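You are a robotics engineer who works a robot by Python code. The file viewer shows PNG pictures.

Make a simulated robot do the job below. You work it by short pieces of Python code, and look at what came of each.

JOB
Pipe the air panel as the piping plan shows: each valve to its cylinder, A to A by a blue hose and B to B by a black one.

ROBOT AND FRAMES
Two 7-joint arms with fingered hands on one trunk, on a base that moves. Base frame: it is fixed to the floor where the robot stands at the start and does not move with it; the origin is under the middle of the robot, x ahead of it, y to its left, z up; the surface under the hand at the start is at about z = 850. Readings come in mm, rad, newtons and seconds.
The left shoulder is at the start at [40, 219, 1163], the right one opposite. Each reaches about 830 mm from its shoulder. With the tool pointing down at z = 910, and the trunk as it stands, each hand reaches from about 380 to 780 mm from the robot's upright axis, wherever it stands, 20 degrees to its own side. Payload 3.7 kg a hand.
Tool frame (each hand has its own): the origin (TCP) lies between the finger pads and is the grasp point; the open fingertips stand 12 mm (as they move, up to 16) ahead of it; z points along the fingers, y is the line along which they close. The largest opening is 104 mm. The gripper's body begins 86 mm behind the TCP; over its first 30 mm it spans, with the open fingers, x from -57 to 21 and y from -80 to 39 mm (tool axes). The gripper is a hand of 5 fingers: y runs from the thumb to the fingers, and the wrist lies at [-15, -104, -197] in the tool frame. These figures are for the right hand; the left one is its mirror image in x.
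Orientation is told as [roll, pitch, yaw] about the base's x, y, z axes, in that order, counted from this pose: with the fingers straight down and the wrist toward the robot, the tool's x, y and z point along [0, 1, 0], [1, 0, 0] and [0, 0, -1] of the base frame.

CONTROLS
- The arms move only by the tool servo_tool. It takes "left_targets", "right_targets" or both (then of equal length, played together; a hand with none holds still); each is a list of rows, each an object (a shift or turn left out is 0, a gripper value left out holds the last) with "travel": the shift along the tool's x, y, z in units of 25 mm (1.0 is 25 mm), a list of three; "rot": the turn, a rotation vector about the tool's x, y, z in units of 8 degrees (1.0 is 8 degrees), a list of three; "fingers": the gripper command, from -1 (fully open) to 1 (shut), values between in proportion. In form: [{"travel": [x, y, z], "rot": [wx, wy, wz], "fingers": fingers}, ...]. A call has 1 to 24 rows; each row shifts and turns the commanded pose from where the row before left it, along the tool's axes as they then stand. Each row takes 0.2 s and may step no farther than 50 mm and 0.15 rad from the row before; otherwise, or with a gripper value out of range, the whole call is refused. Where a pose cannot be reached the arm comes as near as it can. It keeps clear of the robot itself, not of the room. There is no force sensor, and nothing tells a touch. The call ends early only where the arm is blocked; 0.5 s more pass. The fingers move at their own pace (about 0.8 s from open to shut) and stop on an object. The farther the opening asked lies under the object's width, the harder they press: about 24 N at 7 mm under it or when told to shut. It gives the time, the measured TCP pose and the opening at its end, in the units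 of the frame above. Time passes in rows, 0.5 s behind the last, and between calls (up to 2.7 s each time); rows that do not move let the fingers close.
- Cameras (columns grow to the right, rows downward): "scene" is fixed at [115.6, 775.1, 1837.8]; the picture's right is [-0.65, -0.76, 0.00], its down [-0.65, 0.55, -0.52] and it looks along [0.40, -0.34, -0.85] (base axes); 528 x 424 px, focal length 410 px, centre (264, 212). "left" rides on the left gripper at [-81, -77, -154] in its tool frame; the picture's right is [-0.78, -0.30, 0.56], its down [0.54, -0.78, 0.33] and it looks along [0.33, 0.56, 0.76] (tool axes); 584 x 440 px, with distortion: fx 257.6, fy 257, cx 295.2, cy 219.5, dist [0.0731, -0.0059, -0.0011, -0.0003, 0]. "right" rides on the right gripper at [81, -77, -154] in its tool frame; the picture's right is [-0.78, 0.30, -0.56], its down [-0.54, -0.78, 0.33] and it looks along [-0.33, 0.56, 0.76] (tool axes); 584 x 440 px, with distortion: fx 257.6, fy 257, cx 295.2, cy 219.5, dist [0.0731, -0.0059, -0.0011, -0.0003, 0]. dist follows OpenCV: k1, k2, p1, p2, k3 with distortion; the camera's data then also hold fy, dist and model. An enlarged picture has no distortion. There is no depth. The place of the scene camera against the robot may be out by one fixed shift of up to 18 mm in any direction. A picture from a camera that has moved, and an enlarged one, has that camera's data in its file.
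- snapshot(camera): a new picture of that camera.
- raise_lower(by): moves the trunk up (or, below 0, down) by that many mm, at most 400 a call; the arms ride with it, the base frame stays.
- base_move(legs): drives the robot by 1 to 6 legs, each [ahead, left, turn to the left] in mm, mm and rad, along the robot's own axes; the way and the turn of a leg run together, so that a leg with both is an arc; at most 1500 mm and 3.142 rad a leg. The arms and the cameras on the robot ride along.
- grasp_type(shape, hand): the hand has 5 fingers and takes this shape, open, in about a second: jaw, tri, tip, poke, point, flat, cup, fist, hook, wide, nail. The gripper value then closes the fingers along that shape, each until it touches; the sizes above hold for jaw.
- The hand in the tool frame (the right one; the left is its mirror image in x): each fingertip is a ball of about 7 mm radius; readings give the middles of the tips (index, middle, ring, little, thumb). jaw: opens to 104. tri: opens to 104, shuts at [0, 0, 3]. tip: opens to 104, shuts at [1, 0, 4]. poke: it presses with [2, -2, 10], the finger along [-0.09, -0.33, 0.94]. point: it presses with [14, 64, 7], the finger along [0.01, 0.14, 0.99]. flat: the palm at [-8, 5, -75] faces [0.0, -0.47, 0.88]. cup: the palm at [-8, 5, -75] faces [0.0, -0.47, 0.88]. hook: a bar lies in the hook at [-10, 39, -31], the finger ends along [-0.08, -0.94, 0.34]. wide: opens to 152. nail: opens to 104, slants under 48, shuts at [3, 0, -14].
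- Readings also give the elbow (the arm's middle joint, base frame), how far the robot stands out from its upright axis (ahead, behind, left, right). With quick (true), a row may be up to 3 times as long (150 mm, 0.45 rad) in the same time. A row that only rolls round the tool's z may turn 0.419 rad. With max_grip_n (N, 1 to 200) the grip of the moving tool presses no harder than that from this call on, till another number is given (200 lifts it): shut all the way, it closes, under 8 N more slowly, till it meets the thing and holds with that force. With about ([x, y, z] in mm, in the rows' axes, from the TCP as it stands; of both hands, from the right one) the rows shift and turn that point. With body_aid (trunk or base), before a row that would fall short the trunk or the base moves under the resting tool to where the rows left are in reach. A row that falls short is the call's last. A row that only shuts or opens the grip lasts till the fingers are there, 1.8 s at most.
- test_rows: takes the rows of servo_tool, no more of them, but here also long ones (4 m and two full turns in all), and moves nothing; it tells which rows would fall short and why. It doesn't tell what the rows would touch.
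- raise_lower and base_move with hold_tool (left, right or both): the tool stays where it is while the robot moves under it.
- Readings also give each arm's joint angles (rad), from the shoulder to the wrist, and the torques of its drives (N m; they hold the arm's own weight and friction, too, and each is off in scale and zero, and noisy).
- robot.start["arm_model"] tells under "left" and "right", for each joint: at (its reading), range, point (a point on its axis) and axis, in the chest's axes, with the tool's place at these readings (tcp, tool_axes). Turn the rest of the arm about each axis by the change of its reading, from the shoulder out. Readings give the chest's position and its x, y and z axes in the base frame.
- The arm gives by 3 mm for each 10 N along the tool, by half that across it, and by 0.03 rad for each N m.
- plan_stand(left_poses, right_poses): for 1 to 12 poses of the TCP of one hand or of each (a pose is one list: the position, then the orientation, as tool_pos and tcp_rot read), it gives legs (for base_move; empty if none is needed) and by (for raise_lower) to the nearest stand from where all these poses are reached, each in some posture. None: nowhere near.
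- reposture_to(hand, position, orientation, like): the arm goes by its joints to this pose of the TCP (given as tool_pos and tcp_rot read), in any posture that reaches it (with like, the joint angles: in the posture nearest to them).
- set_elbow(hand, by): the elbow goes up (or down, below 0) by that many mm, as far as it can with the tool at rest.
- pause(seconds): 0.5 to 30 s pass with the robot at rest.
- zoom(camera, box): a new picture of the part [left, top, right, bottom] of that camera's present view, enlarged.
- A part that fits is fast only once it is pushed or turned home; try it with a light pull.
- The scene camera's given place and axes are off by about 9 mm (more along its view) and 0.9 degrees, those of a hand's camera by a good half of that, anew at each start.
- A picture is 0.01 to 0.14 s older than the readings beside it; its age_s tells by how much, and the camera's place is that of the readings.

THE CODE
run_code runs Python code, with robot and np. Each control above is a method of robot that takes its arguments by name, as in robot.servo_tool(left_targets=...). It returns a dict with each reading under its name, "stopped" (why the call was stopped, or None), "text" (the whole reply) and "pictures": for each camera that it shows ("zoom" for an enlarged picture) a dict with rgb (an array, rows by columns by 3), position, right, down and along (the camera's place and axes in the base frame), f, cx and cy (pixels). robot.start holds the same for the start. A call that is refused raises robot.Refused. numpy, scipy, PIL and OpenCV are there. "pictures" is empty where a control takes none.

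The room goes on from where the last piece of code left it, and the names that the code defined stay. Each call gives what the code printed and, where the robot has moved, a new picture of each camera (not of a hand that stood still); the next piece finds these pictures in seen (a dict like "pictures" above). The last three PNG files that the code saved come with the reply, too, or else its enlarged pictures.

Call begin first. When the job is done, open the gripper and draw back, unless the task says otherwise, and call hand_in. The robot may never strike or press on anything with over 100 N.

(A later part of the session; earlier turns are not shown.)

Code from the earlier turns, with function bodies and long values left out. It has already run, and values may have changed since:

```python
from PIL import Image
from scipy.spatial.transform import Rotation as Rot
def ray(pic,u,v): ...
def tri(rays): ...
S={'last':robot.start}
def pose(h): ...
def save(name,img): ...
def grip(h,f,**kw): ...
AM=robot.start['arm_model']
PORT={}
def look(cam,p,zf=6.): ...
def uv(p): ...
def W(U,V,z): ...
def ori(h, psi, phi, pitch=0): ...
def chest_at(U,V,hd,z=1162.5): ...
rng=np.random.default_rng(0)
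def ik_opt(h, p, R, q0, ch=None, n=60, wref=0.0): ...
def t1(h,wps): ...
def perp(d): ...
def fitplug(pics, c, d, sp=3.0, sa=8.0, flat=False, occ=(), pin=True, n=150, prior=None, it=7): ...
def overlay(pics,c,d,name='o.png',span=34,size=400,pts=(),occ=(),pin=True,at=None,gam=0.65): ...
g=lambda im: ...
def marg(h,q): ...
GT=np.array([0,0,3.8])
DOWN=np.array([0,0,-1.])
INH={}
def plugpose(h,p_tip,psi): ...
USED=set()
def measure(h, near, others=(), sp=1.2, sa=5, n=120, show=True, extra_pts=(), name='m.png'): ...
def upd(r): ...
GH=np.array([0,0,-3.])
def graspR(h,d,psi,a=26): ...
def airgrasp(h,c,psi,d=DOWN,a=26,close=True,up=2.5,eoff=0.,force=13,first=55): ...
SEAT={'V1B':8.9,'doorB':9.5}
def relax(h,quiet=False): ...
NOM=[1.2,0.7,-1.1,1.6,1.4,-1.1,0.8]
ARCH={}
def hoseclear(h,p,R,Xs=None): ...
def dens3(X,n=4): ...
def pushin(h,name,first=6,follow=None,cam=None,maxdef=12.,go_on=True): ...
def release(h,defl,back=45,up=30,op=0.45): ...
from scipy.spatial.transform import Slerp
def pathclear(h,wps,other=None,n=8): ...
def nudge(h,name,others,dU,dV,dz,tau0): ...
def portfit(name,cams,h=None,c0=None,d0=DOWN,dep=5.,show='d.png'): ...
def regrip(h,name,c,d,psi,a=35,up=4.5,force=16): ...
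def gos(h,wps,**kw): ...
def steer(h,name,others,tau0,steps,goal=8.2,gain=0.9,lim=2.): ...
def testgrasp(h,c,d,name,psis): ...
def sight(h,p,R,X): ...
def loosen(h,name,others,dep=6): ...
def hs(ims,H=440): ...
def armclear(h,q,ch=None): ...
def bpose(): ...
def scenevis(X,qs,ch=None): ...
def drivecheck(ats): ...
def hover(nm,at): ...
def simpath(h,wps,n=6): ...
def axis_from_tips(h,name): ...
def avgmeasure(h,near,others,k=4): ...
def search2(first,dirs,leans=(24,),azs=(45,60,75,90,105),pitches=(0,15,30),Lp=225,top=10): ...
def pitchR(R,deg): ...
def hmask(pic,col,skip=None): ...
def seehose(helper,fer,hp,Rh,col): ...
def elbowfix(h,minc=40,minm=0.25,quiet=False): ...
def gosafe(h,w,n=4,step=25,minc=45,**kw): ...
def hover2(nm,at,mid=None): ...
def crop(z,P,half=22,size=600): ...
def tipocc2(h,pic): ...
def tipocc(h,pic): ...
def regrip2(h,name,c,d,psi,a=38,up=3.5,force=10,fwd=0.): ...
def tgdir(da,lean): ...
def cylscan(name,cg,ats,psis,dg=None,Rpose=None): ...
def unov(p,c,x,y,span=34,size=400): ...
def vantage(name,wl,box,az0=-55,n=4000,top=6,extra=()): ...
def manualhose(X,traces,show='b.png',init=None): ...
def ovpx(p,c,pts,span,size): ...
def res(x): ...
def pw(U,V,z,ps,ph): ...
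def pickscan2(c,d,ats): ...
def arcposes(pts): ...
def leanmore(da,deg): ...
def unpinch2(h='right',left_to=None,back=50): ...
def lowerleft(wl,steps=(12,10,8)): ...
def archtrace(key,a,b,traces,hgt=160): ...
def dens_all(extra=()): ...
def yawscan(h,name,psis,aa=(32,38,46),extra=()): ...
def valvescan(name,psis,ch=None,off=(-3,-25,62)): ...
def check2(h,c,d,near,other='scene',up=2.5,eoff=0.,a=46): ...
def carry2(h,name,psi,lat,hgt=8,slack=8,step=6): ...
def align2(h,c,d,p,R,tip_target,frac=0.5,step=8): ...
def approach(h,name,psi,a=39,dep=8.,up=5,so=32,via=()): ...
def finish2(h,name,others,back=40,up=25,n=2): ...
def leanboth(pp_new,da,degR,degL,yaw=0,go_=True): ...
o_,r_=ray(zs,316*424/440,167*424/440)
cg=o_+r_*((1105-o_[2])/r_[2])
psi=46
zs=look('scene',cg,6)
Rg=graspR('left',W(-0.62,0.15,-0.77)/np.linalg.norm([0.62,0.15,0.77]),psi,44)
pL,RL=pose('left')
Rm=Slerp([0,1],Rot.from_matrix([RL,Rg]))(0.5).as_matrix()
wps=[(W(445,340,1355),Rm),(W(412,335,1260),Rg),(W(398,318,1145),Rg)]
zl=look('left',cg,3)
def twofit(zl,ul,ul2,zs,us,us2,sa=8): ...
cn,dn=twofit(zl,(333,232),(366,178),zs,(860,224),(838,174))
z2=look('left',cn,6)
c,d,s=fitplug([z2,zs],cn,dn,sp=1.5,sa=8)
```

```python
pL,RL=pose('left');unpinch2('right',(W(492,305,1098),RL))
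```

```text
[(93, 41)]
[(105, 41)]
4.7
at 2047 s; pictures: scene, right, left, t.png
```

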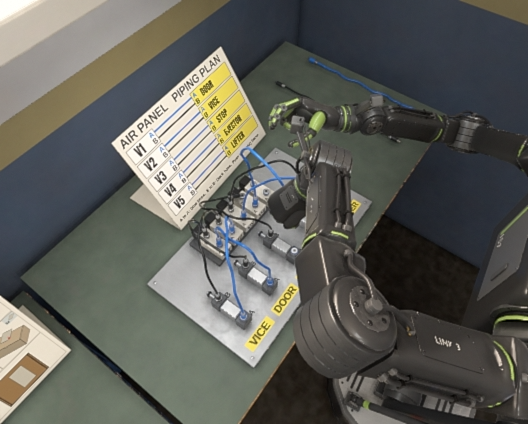

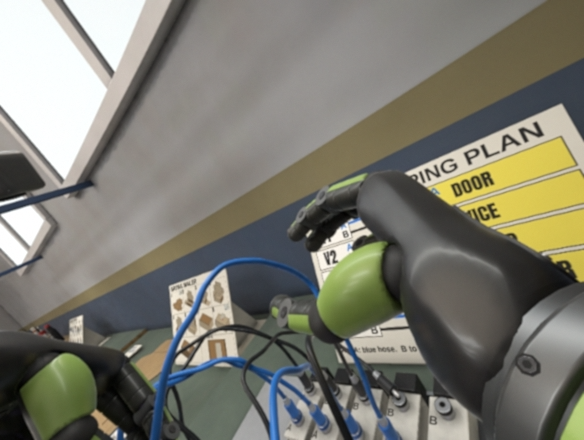

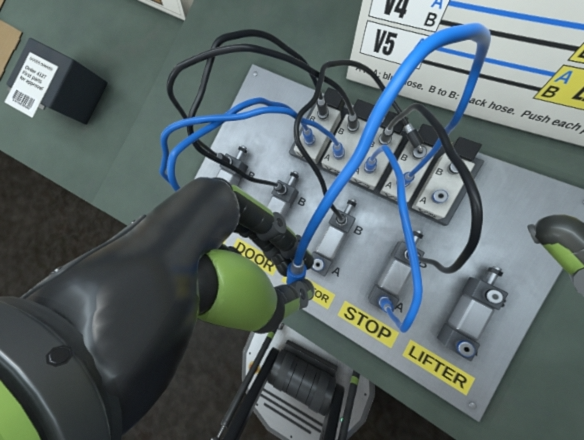

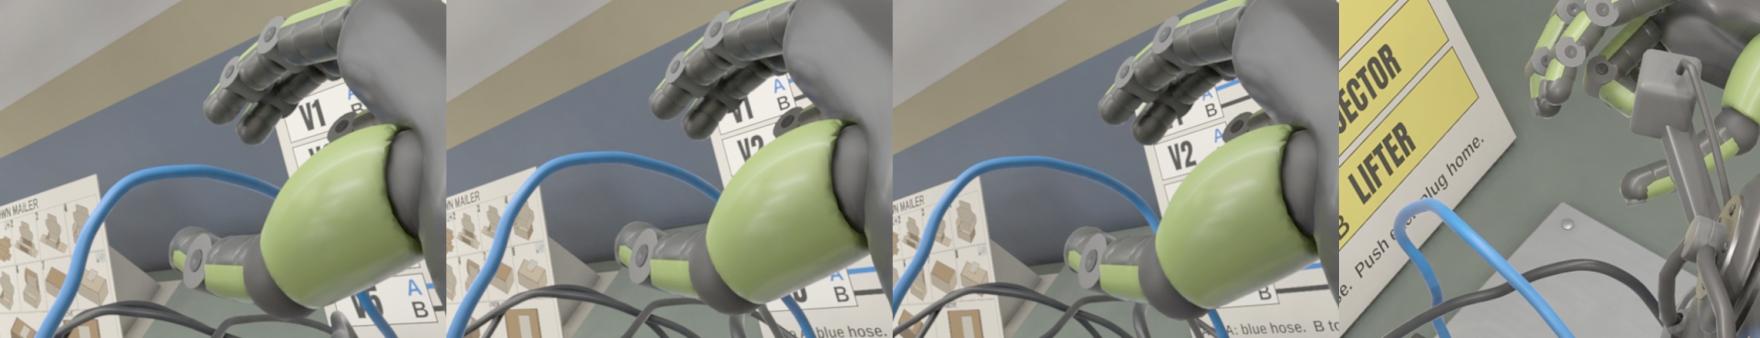

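```python
ARCH['4A']=np.array([W(*p) for p in [(641,257,944),(640,252,990),(638,246,1040),(628,250,1085),(595,260,1100),(555,272,1095),(515,290,1065),(488,302,1010),(479,307,936)]])
w=plugpose('left',PORT['ejA']+[0,0,8],psi)
vs=vantage('ejA',w,([470,60,960,0,45,-15],[680,240,1080,55,95,15]),az0=-58,n=5000)
```

```text
[613. 196. 995.  29.  75. -10.] px [203. 367.] cam [ 592.   38. 1099.] D 345 hoses 42 sight 32 hands 152 az -67 el 34 marg 0.71 ([248, 173], [324, -74, 1037])
[621. 178. 980.  38.  62. -11.] px [163. 316.] cam [ 599.   38. 1107.] D 352 hoses 54 sight 27 hands 165 az -66 el 35 marg 0.59 ([239, 186], [350, -70, 1074])
[616. 157. 960.  27.  48.   4.] px [110. 298.] cam [ 586.   75. 1129.] D 334 hoses 58 sight 28 hands 174 az -65 el 41 marg 0.94 ([307, 177], [332, -137, 1083])
[608. 190. 972.  27.  45.  -7.] px [114. 323.] cam [ 545.  100. 1127.] D 304 hoses 35 sight 23 hands 146 az -72 el 46 marg 0.98 ([319, 144], [317, -147, 1068])
[597. 162. 969.  54.  47.  -5.] px [175. 230.] cam [ 589.   55. 1126.] D 347 hoses 39 sight 31 hands 158 az -66 el 39 marg 0.59 ([249, 183], [367, -79, 1115])
[625. 151. 971.  30.  63.  -0.] px [155. 319.] cam [ 608.   25. 1112.] D 368 hoses 68 sight 24 hands 185 az -65 el 34 marg 0.75 ([272, 207], [336, -103, 1066])
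at 2047 s; pictures: none, as the robot has not moved
```

```python
vp=(W(616,160,968),ori('right',29,52,2))
pR,RR=pose('right');wr=[(W(625,140,1165),RR),(W(625,115,1075),vp[1]),(W(620,140,990),vp[1]),vp]
print(t1('right',wr),pathclear('right',wr),sight('right',*vp,PORT['ejA']));gos('right',wr[:2],step=20);grip('right',0.4)
pL,RL=pose('left');Rm=Slerp([0,1],Rot.from_matrix([RL,w[1]]))(0.65).as_matrix()
wl=[(W(478,305,1025),Rm),(w[0]+W(-3,0,32),w[1]),w];print(t1('left',wl),pathclear('left',wl))
lowerleft(wl,(9,7,5))
print(pathclear('right',wr[2:]));gos('right',wr[2:],step=15)
name='ejA';near=PORT[name];h='left'
c,d,p,R=measure('left',near,['right']);print(S['last']['left_fingertips'])
```

```text
every row is in reach [(119, 53), (170, 84), (200, 71), (201, 57)] 29
right at [ 582.1  256.6 1073.9] err [-0.65 -0.16  1.1 ] [-0.01  0.06  0.03] w 42.1
every row is in reach [(203, -1), (214, -10), (234, -14)]
[ 478.  305. 1024.] 5.7 0.34 ([217, 160], [291, 611, 1198])
[479. 309. 968.] 4.9 0.3 ([275, 155], [135, 492, 934])
[478. 308. 939.] 4.3 0.35 ([295, 142], [115, 497, 929])
[(194, 71), (173, 57)]
right at [560.4 298.  967. ] err [1.89 0.14 1.  ] [-0.26 -0.01  0.1 ] w 32.6
 reg left [-1.88  1.31  0.59] ['pejA', 'lej1', 'pejB', 'pstopA', 'v3A', 'v4A'] res 0.6
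 reg right [ 0.59 -0.71 -1.86] ['ejA', 'pejA', 'lej0', 'lej1', 'pejB', 'v4A'] res 0.5
left in hand [ 2.11 -1.85  2.92] [ 0.61 -0.04  0.79] [0.46, 0.46] w 4.3 | tip-port [-1.72  0.54 10.94] tilt [ 1.8 -2.1]
[[-9.6, 7.3, 4.0], [9.1, 9.5, 4.4], [25.2, -4.3, -64.7], [37.2, -6.5, -70.9], [-1.1, -12.4, 2.8]]
at 2063 s; pictures: scene, right, left, m.png
```

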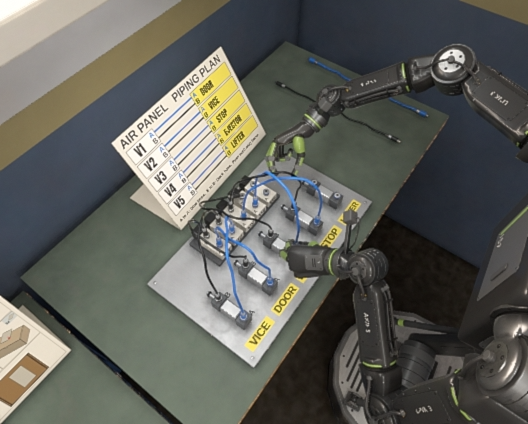

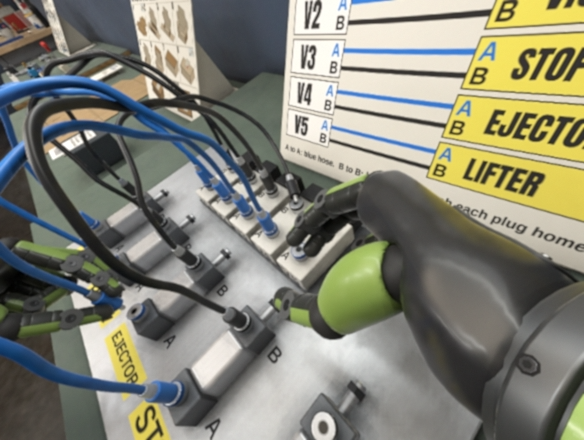

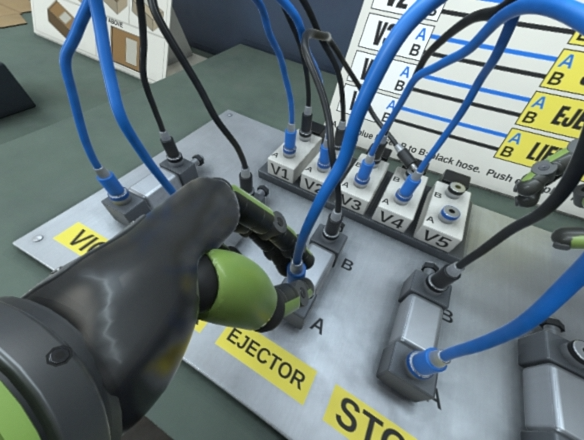

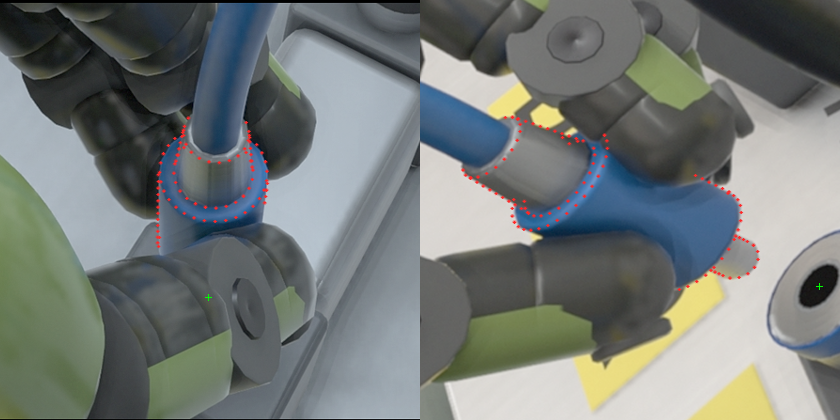

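```python
align2(h,c,d,p,R,near+[0,0,3.5],0.7);c,d,p,R=measure(h,near,['right'])
S['regt_right']=tuple(np.round(pose('right')[0]/4))
if abs(d[2])>np.cos(np.radians(6)):
    t,cmd=pushin(h,name,go_on=False);S['tau0']=np.array(S['last'][h+'_joint torques'][:4]);S['defl']=t[2]-cmd
    dep=steer(h,name,['right'],S['tau0'],(3,2.5,2.5),goal=4.5,gain=0.7,lim=1.3)
```

```text
reg left [-0.12  3.19  0.12] ['pejA', 'pejB', 'pstopA', 'v3A', 'v4A', 'v2A'] res 0.5
 reg right [ 0.54 -0.61 -1.98] ['ejA', 'pejA', 'lej0', 'lej1', 'pejB', 'v4A'] res 0.7
left in hand [ 2.33 -1.94  2.96] [ 0.61 -0.04  0.79] [0.46, 0.4] w 4.6 | tip-port [ 0.04 -0.02  3.48] tilt [ 0.6 -0.7]
 centred [ 0.18 -0.    1.45] 1
cmd -4.6 [ 0.56 -0.11 -2.78] [6.3, -0.29, 1.29, 4.74] 4.8
first step: not clearly in
[-0. -0.] 3 defl 4.1 depth 3.4 tilt [-0.8 -0.6] a 39 mid 13.7 [0.47, 0.38] 4.9 F [ 6. -1. -4.]
[-0. -0.] 2.5 defl 4.8 depth 4.3 tilt [-0.8 -0.6] a 39 mid 12.3 [0.47, 0.37] 5.1 F [ 2. -1. -5.]
[-0. -0.] 2.5 defl 6.5 depth 5.2 tilt [-0.7 -3.2] a 37 mid 9.8 [0.47, 0.37] 6.2 F [ 2. -1. -7.]
at 2067 s; pictures: scene, left, m.png
```

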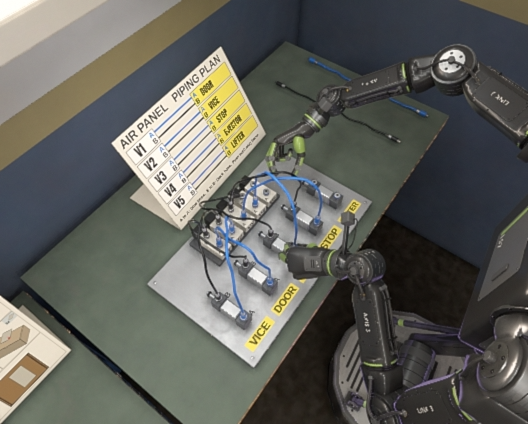

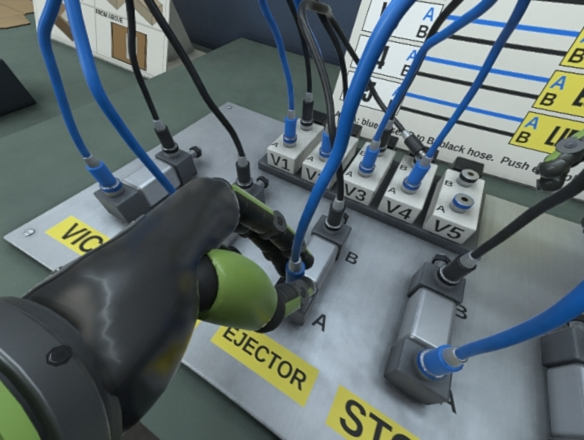

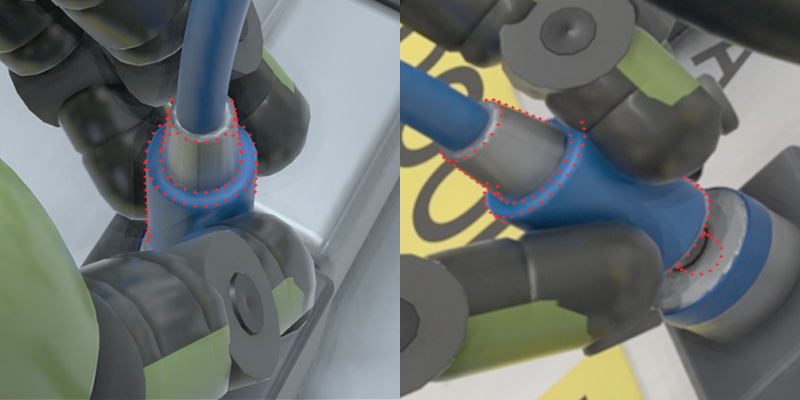

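```python
c,d=loosen(h,name,['right'],4.8);dep=-(c+20.5*d-PORT[name])[2]
if dep>3 and abs(d[2])>np.cos(np.radians(10)):
    regrip(h,name,c,d,psi,a=36,up=4.8,force=16)
    dep=steer(h,name,['right'],S['tau0'],(3.5,3.5,3,2.5,2.5,2,2),gain=0.6,lim=1.3,goal=8.0)
```

```text
ejA depth 5.3 tilt [-0.  -1.9] [0.47, 0.46]
off [ 0.2  0.8 -0.1]
index [11.6  2.3 25. ] r 11.8
middle [ 2.7 13.3 15.2] r 13.6
ring [-46.2  39.9  60.3] r 61.0
little [-55.8  48.1  57.9] r 73.7
thumb [-7.6 -6.8 21.1] r 10.2
[ 0.6 -0.8] 3.5 defl 3.5 depth 5.5 tilt [ 0.9 -3.5] a 33 mid 14.8 [0.45, 0.24] 8.6 F [ 3. -0. -6.]
[ 0.2 -0.7] 3.5 defl 5.3 depth 6.9 tilt [-3.  -3.8] a 36 mid 15.2 [0.47, 0.22] 8.5 F [  3.  -1. -10.]
[-0.6 -0.8] 3 defl 7.2 depth 7.3 tilt [-1.6 -3. ] a 35 mid 13.7 [0.45, 0.22] 8.6 F [  3.  -3. -14.]
[-0.3 -0.6] 2.5 defl 5.2 depth 9.4 tilt [ 0.7 -1.4] a 35 mid 10.2 [0.45, 0.34] 8.5 F [  1.  -2. -11.]
at 2076 s; pictures: scene, d.png, m.png
```

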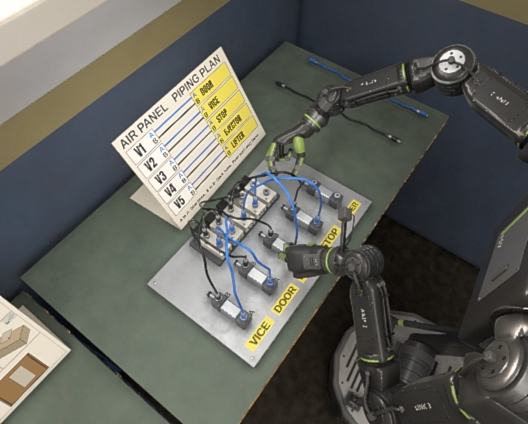

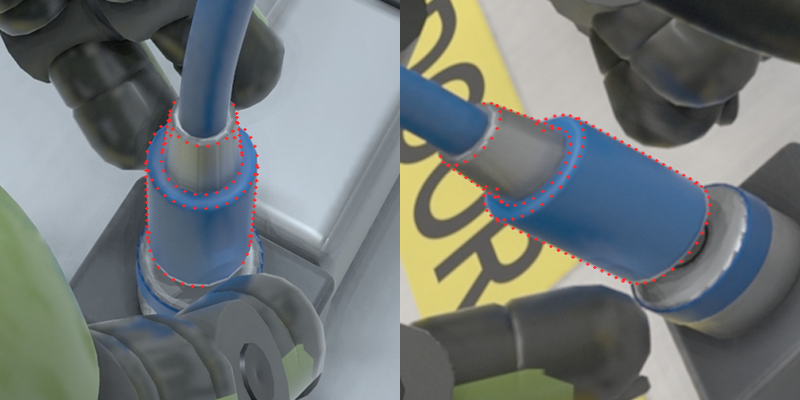

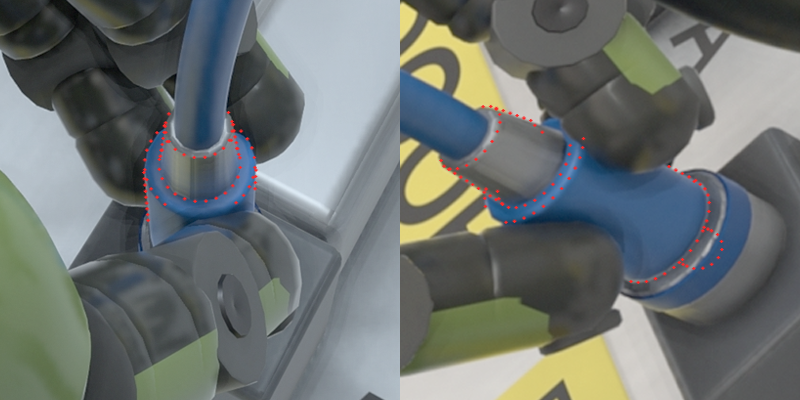

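```python
def finish3(h,name,others,back=40,up=22,op=0.45):
    nudge(h,name,others,0,0,2.5,S['tau0']);dep=nudge(h,name,others,0,0,-(S['defl']+4.5),S['tau0'])
    nudge(h,name,others,0,0,5,S['tau0']);nudge(h,name,others,0,0,5,S['tau0'])
    release(h,S['defl']-1,back,up,op);c,d=portfit(name,[h]+list(others),h,dep=9);SEAT[name]=round(-(c+20.5*d-PORT[name])[2],1)
finish3(h,name,['right'],back=35,up=22)
save('p.png',np.array(Image.open('d.png')))
portfit('ejB',['left','right'],'left',dep=9)
```

```text
(0, 0, 2.5) defl 8.2 depth 10.4 tilt [ 0.7 -1.6] a 35 c [3.  0.1 4.8] [0.46, 0.32] 8.5 F [  1.  -3. -15.]
(0, 0, np.float64(-12.699999999999932)) defl -2.2 depth 9.0 tilt [ 3.  -0.8] a 33 c [3.5 0.4 5.4] [0.42, 0.3] 8.0 F [-1. -2.  6.]
(0, 0, 5) defl 1.5 depth 9.7 tilt [ 2.7 -0.7] a 33 c [3.6 0.4 5.3] [0.43, 0.31] 7.9 F [ 1. -3. -1.]
(0, 0, 5) defl 6.6 depth 9.6 tilt [ 2.3 -0.7] a 34 c [3.  0.3 4.7] [0.43, 0.32] 7.9 F [  2.  -4. -11.]
ejA depth 9.6 tilt [2.  0.4] [0.47, 0.41]
ejB depth 9.4 tilt [ 1.7 -0.1] [0.28, 0.42]
at 2083 s; pictures: scene, left, m.png, p.png, d.png
```

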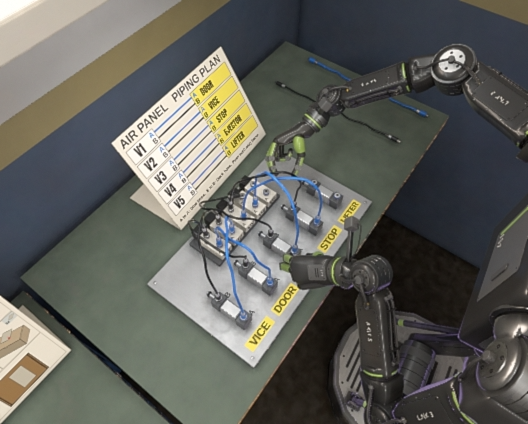

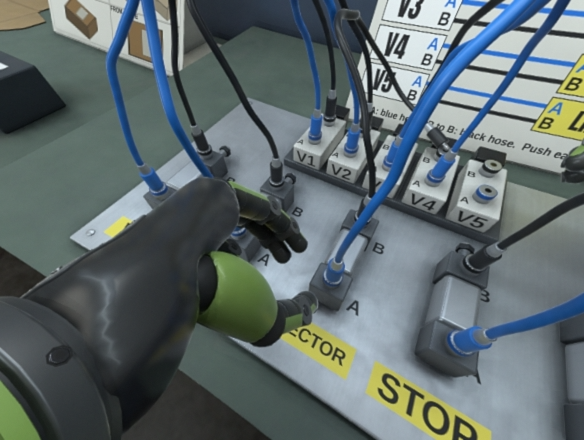

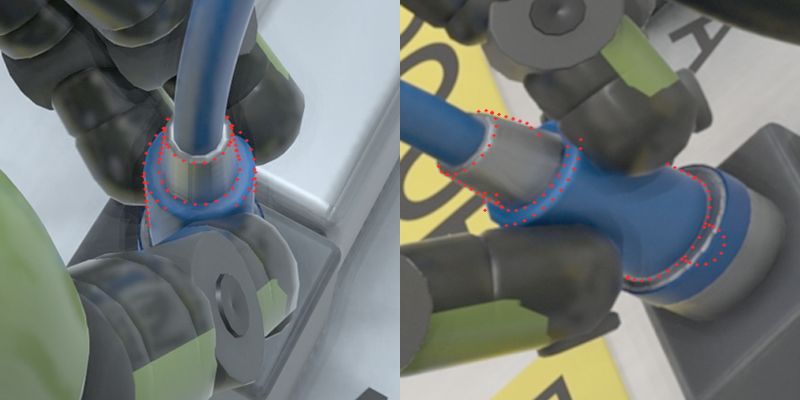

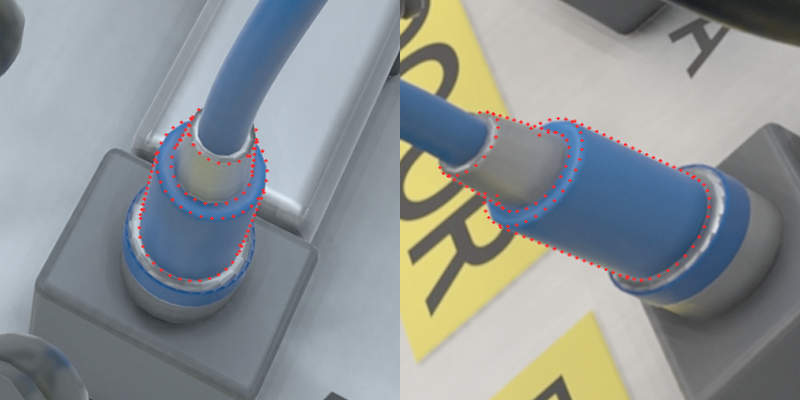

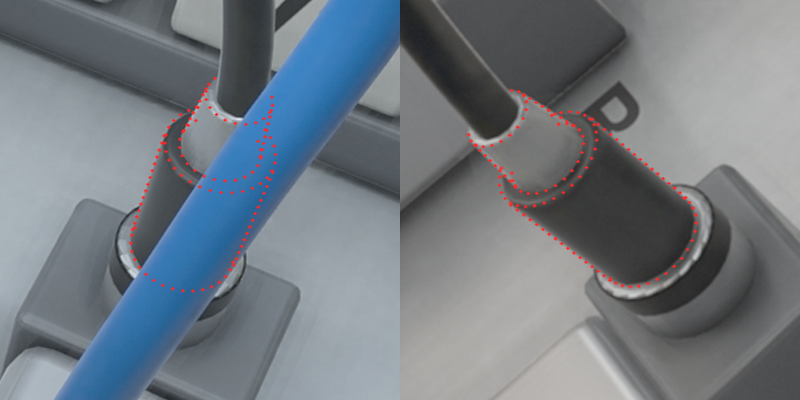

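```python
pL,RL=pose('left');print(uv(pL))
wl=[(pL+W(-20,-3,25),RL),(W(425,325,1040),ori('left',28,36)),(W(430,330,1170),ori('left',5,30))];print(t1('left',wl),pathclear('left',wl),simpath('left',wl))
gos('left',wl[:2],step=15);upd(robot.set_elbow(hand='left',by=150.));gos('left',wl[2:],step=20)
w=(W(690,190,975),ori('right',22,42));print(pathclear('right',[w]));gos('right',[w],step=15)
ims=[]
for nm in ('V4A','V3A','V3B','V2A'):
    portfit(nm,['right','scene'],'right',dep=9,show='d.png');ims.append(np.array(Image.open('d.png')))
save('t.png',np.vstack([np.hstack(ims[:2]),np.hstack(ims[2:])]))
```

```text
[452.47 329.89 938.4 ]
every row is in reach [(205, 22), (216, 35), (230, 53)] [(0.17, 162, 291, [111, 508, 931]), (0.06, 185, 294, [164, 530, 957]), (0.05, 171, 306, [273, 573, 1080])]
left at [ 338.2  414.4 1040.1] err [ 0.1   0.09 -0.1 ] [-0.1  -0.09 -0.28] w 29.8
left at [ 341.4  419.8 1169.5] err [0.61 0.71 0.5 ] [-0.1   0.21  0.44] w 29.8
[(246, 56)]
right at [628.1 344.6 974.4] err [-0.76 -0.16  0.6 ] [ 0.08 -0.01 -0.26] w 32.6
V4A depth 8.3 tilt [-0.1  2.8] [0.39, 0.4]
V3A depth 10.1 tilt [1.2 1.1] [0.21, 0.37]
V3B depth 8.2 tilt [0.5 2.4] [0.37, 0.41]
V2A depth 9.7 tilt [ 2.1 -2. ] [0.22, 0.43]
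at 2092 s; pictures: scene, right, left, d.png, t.png
```

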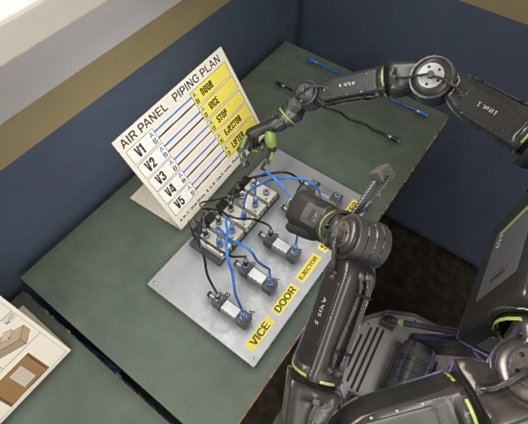

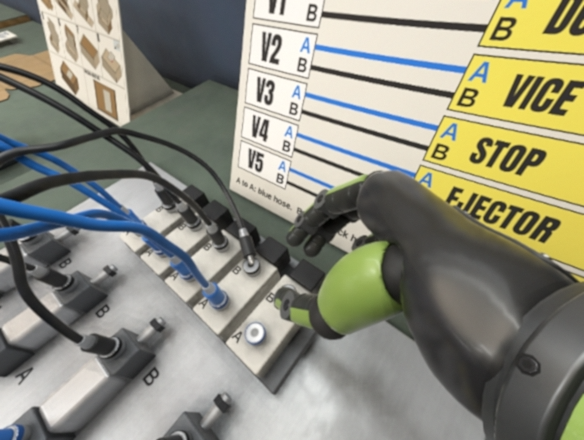

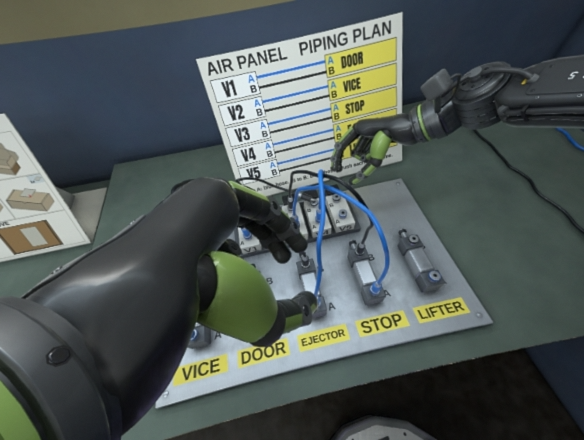

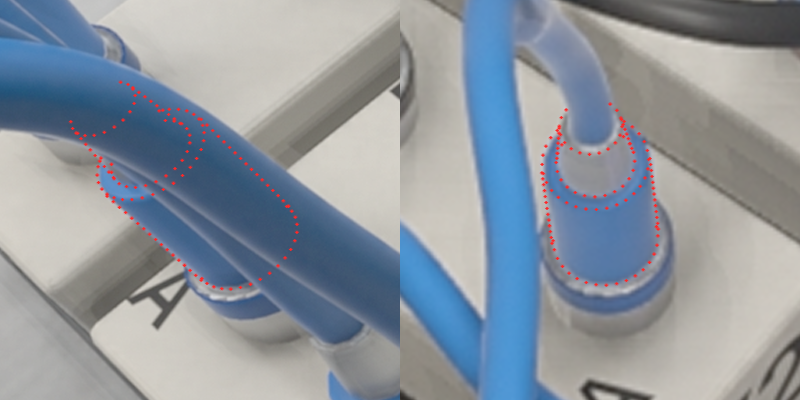

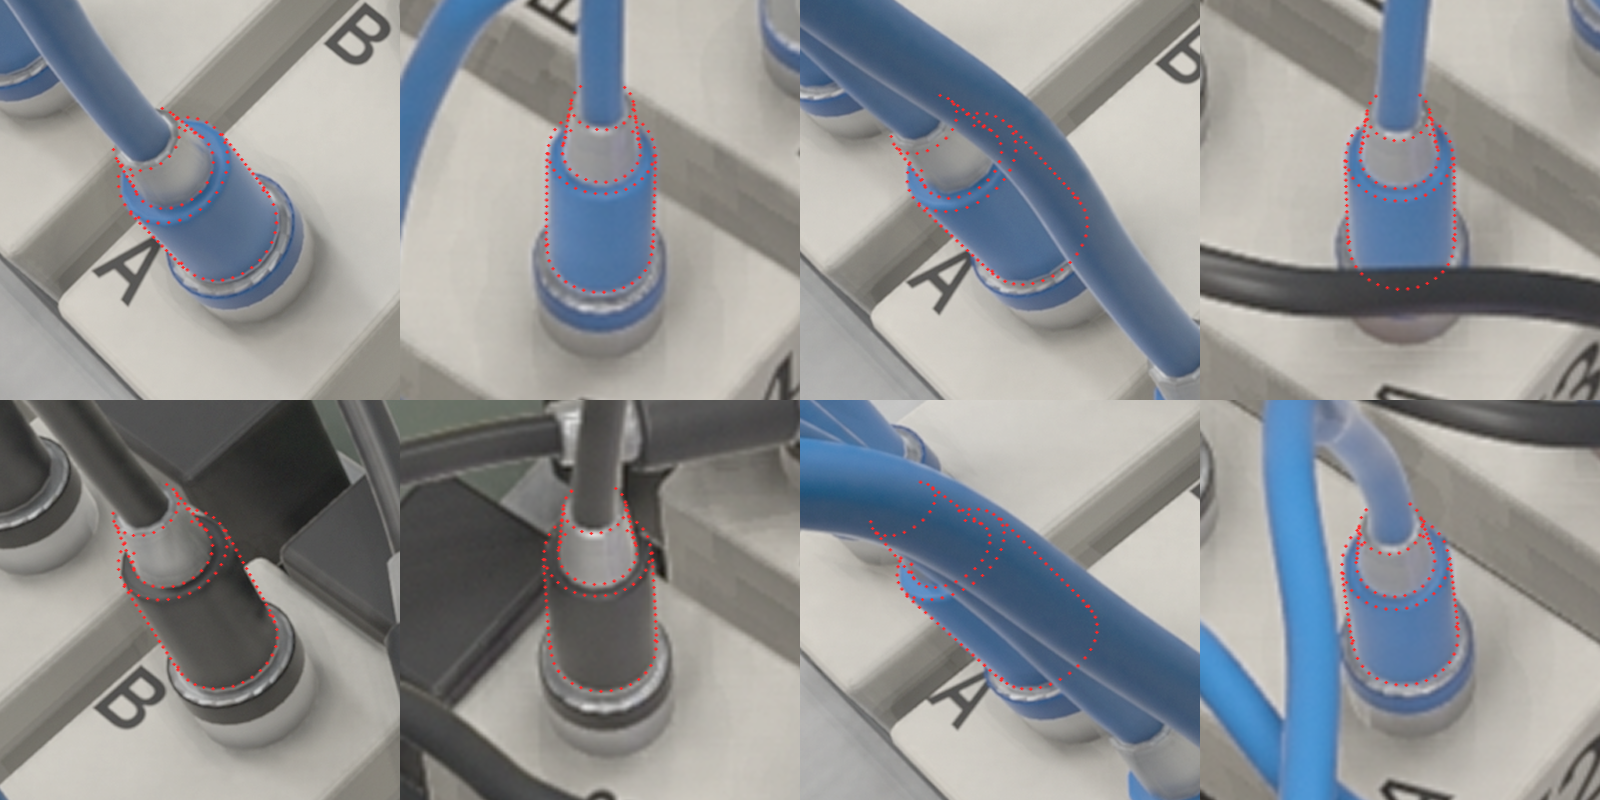

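```python
P4=W(600,300,1020);S['views']=[look('scene',P4,3.2),look('right',P4,1.2),look('left',P4,1.8)];save('b.png',hs([g(v['rgb']) for v in S['views']]))
def pinchsearch(h,X,ss,ats,others,n=1500,top=8,rev=(True,False)):
    out=[];Y=dens3(X)
    for i in range(n):
        s=rng.uniform(*ss);j=int(s);hp=X[j]+(X[j+1]-X[j])*(s-j);tl=X[min(j+2,len(X)-1)]-X[max(j-1,0)];tl/=np.linalg.norm(tl)
        sg=rng.choice([1,-1]);x=tl*sg+rng.normal(0,0.15,3);x/=np.linalg.norm(x);a_,b_=perp(x);an=rng.uniform(0,2*np.pi);z=a_*np.cos(an)+b_*np.sin(an)
        if z[2]>-0.3:continue
        R=np.array([x,np.cross(z,x),z]).T;p=hp-R@GH;hc=hoseclear(h,p,R,others);cl=min(hc[1:].min(),hc[0]+8)
        out.append((min(cl,22)-25*(1-abs(x@tl))*4,s,R,p,hc))
    out.sort(key=lambda t:-t[0]);res=[]
    for t in out[:120]:
        ms=[]
        for at in ats:
            ch=chest_at(*at,1228);q,ok=ik_opt(h,t[3],t[2],np.array([1.8,0.5,-1.5,1.4,1.6,-1.1,0.1]),ch);ms.append(round(float(marg(h,q)),2) if ok else -1)
        if max(ms)>0.25:
            print('s %.1f'%t[1],'x',uv(t[2][:,0]).round(2),'z',uv(t[2][:,2]).round(2),t[4],ms);res.append((t[3],t[2]))
            if len(res)>=top:break
    return res
oth=[v for k,v in ARCH.items() if k!='4B']
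rs=pinchsearch('left',ARCH['4B'],(7.3,9.5),[bpose(),(33,200,8),(30,230,-5)],oth)
```

```text
s 8.1 x [ 0.99  0.15 -0.06] z [-0.13  0.55 -0.82] [  7  27  20  25  35   9  26  57  89 127 114 131] [-1, -1, 0.43]
s 8.5 x [0.96 0.27 0.01] z [-0.11  0.44 -0.89] [  0  26  20  33  43  10  21  50  80 118 116 125] [-1, 0.31, 0.56]
s 8.5 x [ 0.96  0.24 -0.15] z [-0.22  0.26 -0.94] [ -2  26  16  46  35   5   7  39  68 107 109 114] [-1, -1, 0.48]
s 8.2 x [ 0.98 -0.17 -0.04] z [ 0.06  0.57 -0.82] [  5  23  28  27  22  10  28  59  92 129 112 129] [-1, -1, 0.45]
s 8.5 x [ 0.98 -0.11 -0.17] z [-0.07  0.63 -0.77] [ -1  22  27  24  17  13  33  53  93 127 124 130] [-1, -1, 0.31]
s 8.2 x [ 1.    0.01 -0.05] z [-0.05  0.49 -0.87] [  6  27  24  29  35   6  21  54  85 122 112 125] [-1, -1, 0.48]
s 8.5 x [ 0.99 -0.07 -0.13] z [-0.07  0.54 -0.84] [ -2  22  27  28  27  10  26  59  90 129 122 134] [-1, -1, 0.38]
s 8.6 x [ 0.95  0.24 -0.21] z [-0.27  0.24 -0.93] [ -4  25  15  47  33   5   6  37  67 106 110 115] [-1, -1, 0.43]
at 2092 s; pictures: b.png
```

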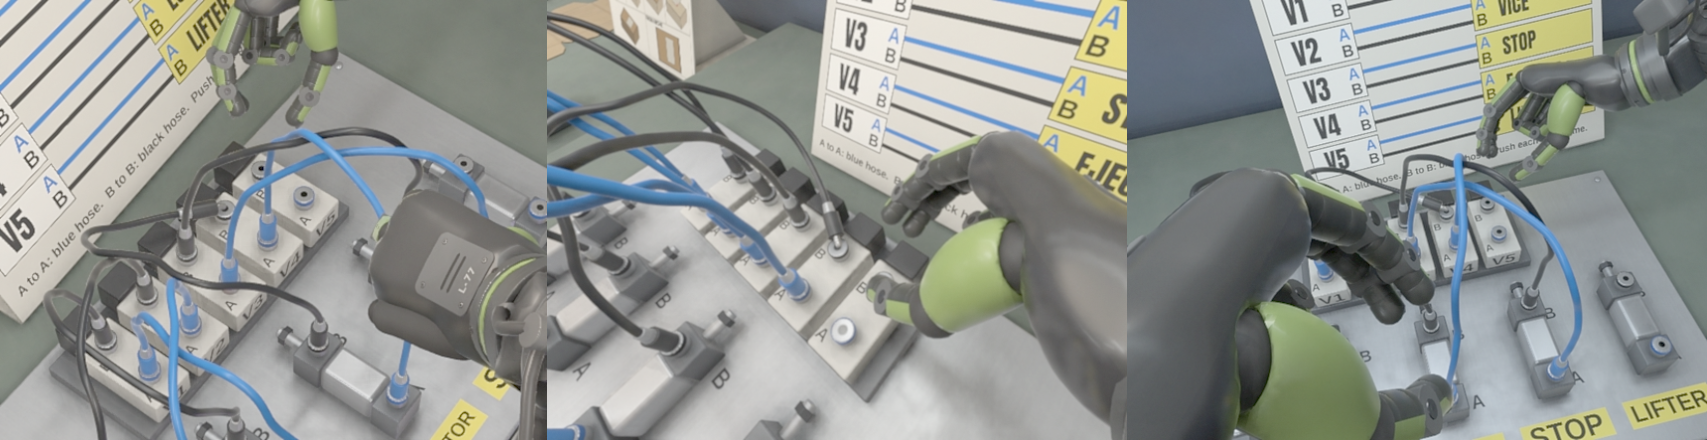

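```python
del ARCH['4A']
A,B=PORT['V4A']+[0,0,33],PORT['ejA']+[0,0,33];kn=np.array([W(*p) for p in [(641,257,944),(640,252,990),(636,246,1040),(620,250,1085),(590,260,1100),(555,272,1095),(515,290,1065),(488,302,1010),(479,307,936)]])
sk=np.r_[0,np.cumsum(np.linalg.norm(np.diff(kn,axis=0),axis=1))];ss=np.linspace(0,sk[-1],17)[1:-1]
ARCH['4A']=manualhose(np.array([A,B]),[[(267,213),(268,185),(269,150),(282,135),(300,131),(325,143),(345,165),(365,195),(380,214)],[(783,268),(765,240),(740,220),(700,203),(650,188),(600,177),(550,168)],[(1455,226),(1457,195),(1459,158),(1462,190),(1462,240),(1457,290),(1454,340),(1452,378)]],init=np.array([np.interp(ss,sk,kn[:,i]) for i in range(3)]).T)
def Rxz(x,z):
    x=W(*x);x/=np.linalg.norm(x);z=W(*z);z-=x*(x@z);z/=np.linalg.norm(z);return np.array([x,np.cross(z,x),z]).T
Rp=Rxz((0.99,0.08,-0.1),(-0.1,0.5,-0.86));hp=W(644,386,1032)
Rf=Rxz((0.85,-0.45,-0.25),(0.0,0.35,-0.93));hf=W(612,272,1135)
LS=np.array([1.8,0.5,-1.5,1.4,1.6,-1.1,0.1])
for at in [(30,230,-5),(35,260,0),(35,290,0),(35,290,8),(35,250,6),(35,220,6)]:
    ch=chest_at(*at,1228);o=[]
    for P_,R_ in((hp,Rp),(hp+[0,0,90],Rp),(hf,Rf)):
        q,ok=ik_opt('left',P_-R_@GH,R_,LS,ch);o.append((round(float(marg('left',q)),2) if ok else -1,min(armclear('left',q,ch)[0]),scenevis(PORT['V4B'],{'left':q},ch)))
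    for nm,ps in(('V4B',25),('V3B',30),('V4A',24)):
        R_=graspR('right',DOWN,ps,38);q,ok=ik_opt('right',PORT[nm]+[0,0,15]-R_@GT,R_,np.array(NOM),ch);o.append(round(float(marg('right',q)),2) if ok else -1)
    print(at,o)
oth=[v for k,v in ARCH.items() if k!='4B']+[np.array([PORT[k]+[0,0,5],PORT[k]+[0,0,33]]) for k in USED if k not in('V4B','V3B')]
for ps in (20,30,40):
    for a in (34,42):
        R_=graspR('right',DOWN,ps,a);print('V3B',ps,a,hoseclear('right',PORT['V3B']+[0,0,16]-R_@GT,R_,oth))
```

```text
[[641, 257, 944], [643, 253, 968], [644, 251, 993], [641, 252, 1017], [633, 252, 1040], [622, 256, 1061], [607, 261, 1080], [586, 265, 1090], [564, 270, 1088], [542, 276, 1080], [521, 282, 1069], [505, 289, 1051], [493, 295, 1031], [483, 298, 1008], [477, 301, 984], [475, 303, 960], [479, 307, 936]] 389.47082257782347
(30, 230, -5) [(0.42, 98, -55), (0.26, 160, -20), (-1, 138, 115), -1, -1, 0.52]
(35, 260, 0) [(-1, 96, -36), (-1, 160, 9), (-1, 181, 56), 0.53, -1, 0.75]
(35, 290, 0) [(-1, 95, -36), (-1, 156, -29), (-1, 177, 47), 0.56, -1, 0.8]
(35, 290, 8) [(-1, 98, -50), (-1, 166, -45), (-1, 173, 13), 0.86, 0.71, 1.01]
(35, 250, 6) [(-1, 100, -7), (-1, 160, -26), (-1, 187, 61), 0.73, 0.55, 0.89]
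(35, 220, 6) [(-1, 113, -1), (-1, 161, -15), (-1, 184, 66), 0.68, 0.45, 0.83]
V3B 20 34 [ -5   8  18  21  21   9 -22   4  16  19  -4   8]
V3B 20 42 [ -5  10  21  27  30   7 -18  12  29  42  -8  29]
V3B 30 34 [ -5   8  18  23  23  10 -13  16  28  42  -4  24]
V3B 30 42 [-5 10 22 29 32  9 -6 24 40 66  6 46]
V3B 40 34 [-5  8 18 25 25 13 -1 20 40 62  4 40]
V3B 40 42 [-5 10 22 31 34 14  5 34 52 81 21 61]
at 2092 s; pictures: b.png
```

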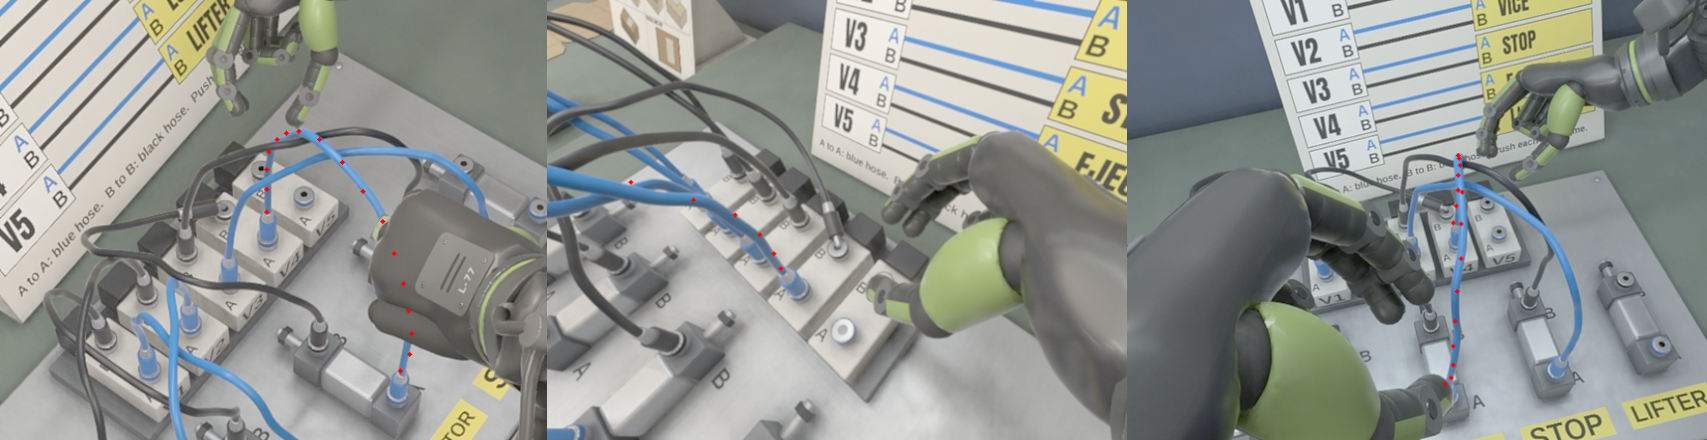

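```python
def pinchsearch2(h,X,ss,ats,others,sg,n=3000,top=10,seed=None,mis=0.2):
    out=[]
    for i in range(n):
        s=rng.uniform(*ss);j=int(s);hp=X[j]+(X[j+1]-X[j])*(s-j);tl=X[min(j+2,len(X)-1)]-X[max(j-1,0)];tl/=np.linalg.norm(tl)
        x=tl*sg+rng.normal(0,mis,3);x/=np.linalg.norm(x);a_,b_=perp(x);an=rng.uniform(0,2*np.pi);z=a_*np.cos(an)+b_*np.sin(an)
        if z[2]>-0.2:continue
        R=np.array([x,np.cross(z,x),z]).T;p=hp-R@GH;hc=hoseclear(h,p,R,others);cl=min(hc[1:].min(),hc[0]+8)
        out.append((min(cl,20)-60*(R[:,1]@tl)**2-15*(R[:,2]@tl)**2,s,R,p,hc,tl))
    out.sort(key=lambda t:-t[0]);res=[]
    for t in out[:100]:
        ms=[]
        for at in ats:
            ch=chest_at(*at,1228);q,ok=ik_opt(h,t[3],t[2],np.array(NOM if seed is None else seed),ch);ms.append(round(float(marg(h,q)),2) if ok else -1)
        if max(ms)>0.2:
            print('s %.1f'%t[1],'x',uv(t[2][:,0]).round(2),'z',uv(t[2][:,2]).round(2),'mis',(t[2].T@t[5]).round(2),t[4],ms);res.append((t[3],t[2]))
            if len(res)>=top:break
    return res
oth=[v for k,v in ARCH.items() if k!='4B']
rs=pinchsearch2('left',ARCH['4B'],(7,11),[(35,220,6),(35,260,12),(35,290,8)],oth,1)
print('right');rs2=pinchsearch2('right',ARCH['4B'],(2,10),[(35,220,6),(35,290,8),(35,290,18)],oth,1,top=6)
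```

```text
s 10.9 x [-0.23 -0.8  -0.55] z [ 0.97 -0.14 -0.21] mis [ 0.85  0.03 -0.53] [16 34 30 20 31 47 40 25 43 80 73 88] [0.23, 0.13, 0.09]
s 10.9 x [-0.37 -0.86 -0.36] z [ 0.92 -0.3  -0.24] mis [ 0.91  0.17 -0.38] [16 33 30 14 23 39 52 25 48 81 56 63] [0.26, 0.17, 0.14]
s 11.0 x [-0.91 -0.4  -0.14] z [ 0.19 -0.09 -0.98] mis [ 0.93 -0.21  0.3 ] [ 20  16  26  12  33  45  33  44  55  85 129 119] [0.23, 0.16, 0.18]
s 10.7 x [-0.55 -0.57 -0.62] z [ 0.84 -0.33 -0.44] mis [ 0.96 -0.16 -0.23] [14 25 19 10 14 44 47 26 57 94 90 91] [0.21, 0.22, 0.19]
right
at 2092 s; pictures: none, as the robot has not moved
```

```python
def Rpin(az,roll,dip=0):
    t=np.array([np.cos(np.radians(az))*np.cos(np.radians(dip)),np.sin(np.radians(az))*np.cos(np.radians(dip)),-np.sin(np.radians(dip))]);n=np.array([-np.sin(np.radians(az)),np.cos(np.radians(az)),0])
    return Rxz(t,n*np.sin(np.radians(roll))+np.array([0,0,-1.])*np.cos(np.radians(roll)))
for at in [(30,230,-8),(35,260,0),(35,250,6),(35,220,6)]:
    ch=chest_at(*at,1228);print(at)
    for P_,azs in((W(644,386,1032),(0,15)),(W(645,350,1130),(10,30,45)),(W(592,250,1125),(-15,0,15,30))):
        for az in azs:
            o=[]
            for roll in (-30,-15,0,15,30):
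                R_=Rpin(az,roll,8);q,ok=ik_opt('left',P_-R_@GH,R_,LS,ch);o.append(round(float(marg('left',q)),2) if ok else -1)
            print('  ',uv(P_).round(),az,o)
print(AM['left']['range'])
```

```text
(30, 230, -8)
   [ 644.  386. 1032.] 0 [0.4, 0.44, 0.45, 0.44, 0.39]
   [ 644.  386. 1032.] 15 [0.7, 0.68, 0.61, 0.53, 0.42]
   [ 645.  350. 1130.] 10 [0.63, 0.57, 0.48, 0.38, 0.18]
   [ 645.  350. 1130.] 30 [0.97, 0.84, 0.68, 0.52, 0.3]
   [ 645.  350. 1130.] 45 [0.85, 0.98, 0.78, 0.59, 0.36]
   [ 592.  250. 1125.] -15 [0.43, 0.43, 0.4, 0.38, 0.33]
   [ 592.  250. 1125.] 0 [0.69, 0.65, 0.56, 0.47, 0.35]
   [ 592.  250. 1125.] 15 [0.95, 0.83, 0.68, 0.55, 0.39]
   [ 592.  250. 1125.] 30 [0.78, 0.92, 0.78, 0.61, 0.43]
(35, 260, 0)
   [ 644.  386. 1032.] 0 [-1, -1, -1, -1, -1]
   [ 644.  386. 1032.] 15 [0.73, 0.68, 0.61, 0.45, -1]
   [ 645.  350. 1130.] 10 [0.63, 0.56, 0.45, -1, -1]
   [ 645.  350. 1130.] 30 [0.99, 0.85, 0.69, 0.48, -1]
   [ 645.  350. 1130.] 45 [0.95, 1.01, 0.79, 0.59, -1]
   [ 592.  250. 1125.] -15 [0.39, 0.35, 0.28, -1, -1]
   [ 592.  250. 1125.] 0 [0.7, 0.62, 0.53, 0.35, -1]
   [ 592.  250. 1125.] 15 [0.85, 0.79, 0.67, 0.46, -1]
   [ 592.  250. 1125.] 30 [0.91, 0.89, 0.75, 0.55, 0.17]
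(35, 250, 6)
   [ 644.  386. 1032.] 0 [-1, -1, -1, -1, -1]
   [ 644.  386. 1032.] 15 [0.62, 0.55, 0.32, -1, -1]
   [ 645.  350. 1130.] 10 [0.54, 0.29, -1, -1, -1]
   [ 645.  350. 1130.] 30 [0.86, 0.78, 0.61, -1, -1]
   [ 645.  350. 1130.] 45 [0.97, 0.88, 0.72, 0.42, -1]
   [ 592.  250. 1125.] -15 [-1, -1, -1, -1, -1]
   [ 592.  250. 1125.] 0 [0.57, 0.5, 0.34, -1, -1]
   [ 592.  250. 1125.] 15 [0.72, 0.65, 0.51, 0.25, -1]
   [ 592.  250. 1125.] 30 [0.85, 0.75, 0.6, 0.37, -1]
(35, 220, 6)
   [ 644.  386. 1032.] 0 [-1, -1, -1, -1, -1]
   [ 644.  386. 1032.] 15 [0.54, 0.48, 0.25, -1, -1]
   [ 645.  350. 1130.] 10 [0.47, 0.18, -1, -1, -1]
   [ 645.  350. 1130.] 30 [0.88, 0.79, 0.62, -1, -1]
   [ 645.  350. 1130.] 45 [1.0, 0.92, 0.75, 0.46, -1]
   [ 592.  250. 1125.] -15 [-1, -1, -1, -1, -1]
   [ 592.  250. 1125.] 0 [0.61, 0.54, 0.43, -1, -1]
   [ 592.  250. 1125.] 15 [0.78, 0.71, 0.58, 0.36, -1]
   [ 592.  250. 1125.] 30 [0.9, 0.81, 0.67, 0.46, -1]
[[-1.15192, 2.96706], [-0.40143, 2.56563], [-2.56563, 2.56563], [0.03491, 2.51327], [-2.86234, 2.86234], [-2.00713, 2.00713], [-3.00197, 3.00197]]
at 2092 s; pictures: none, as the robot has not moved
```

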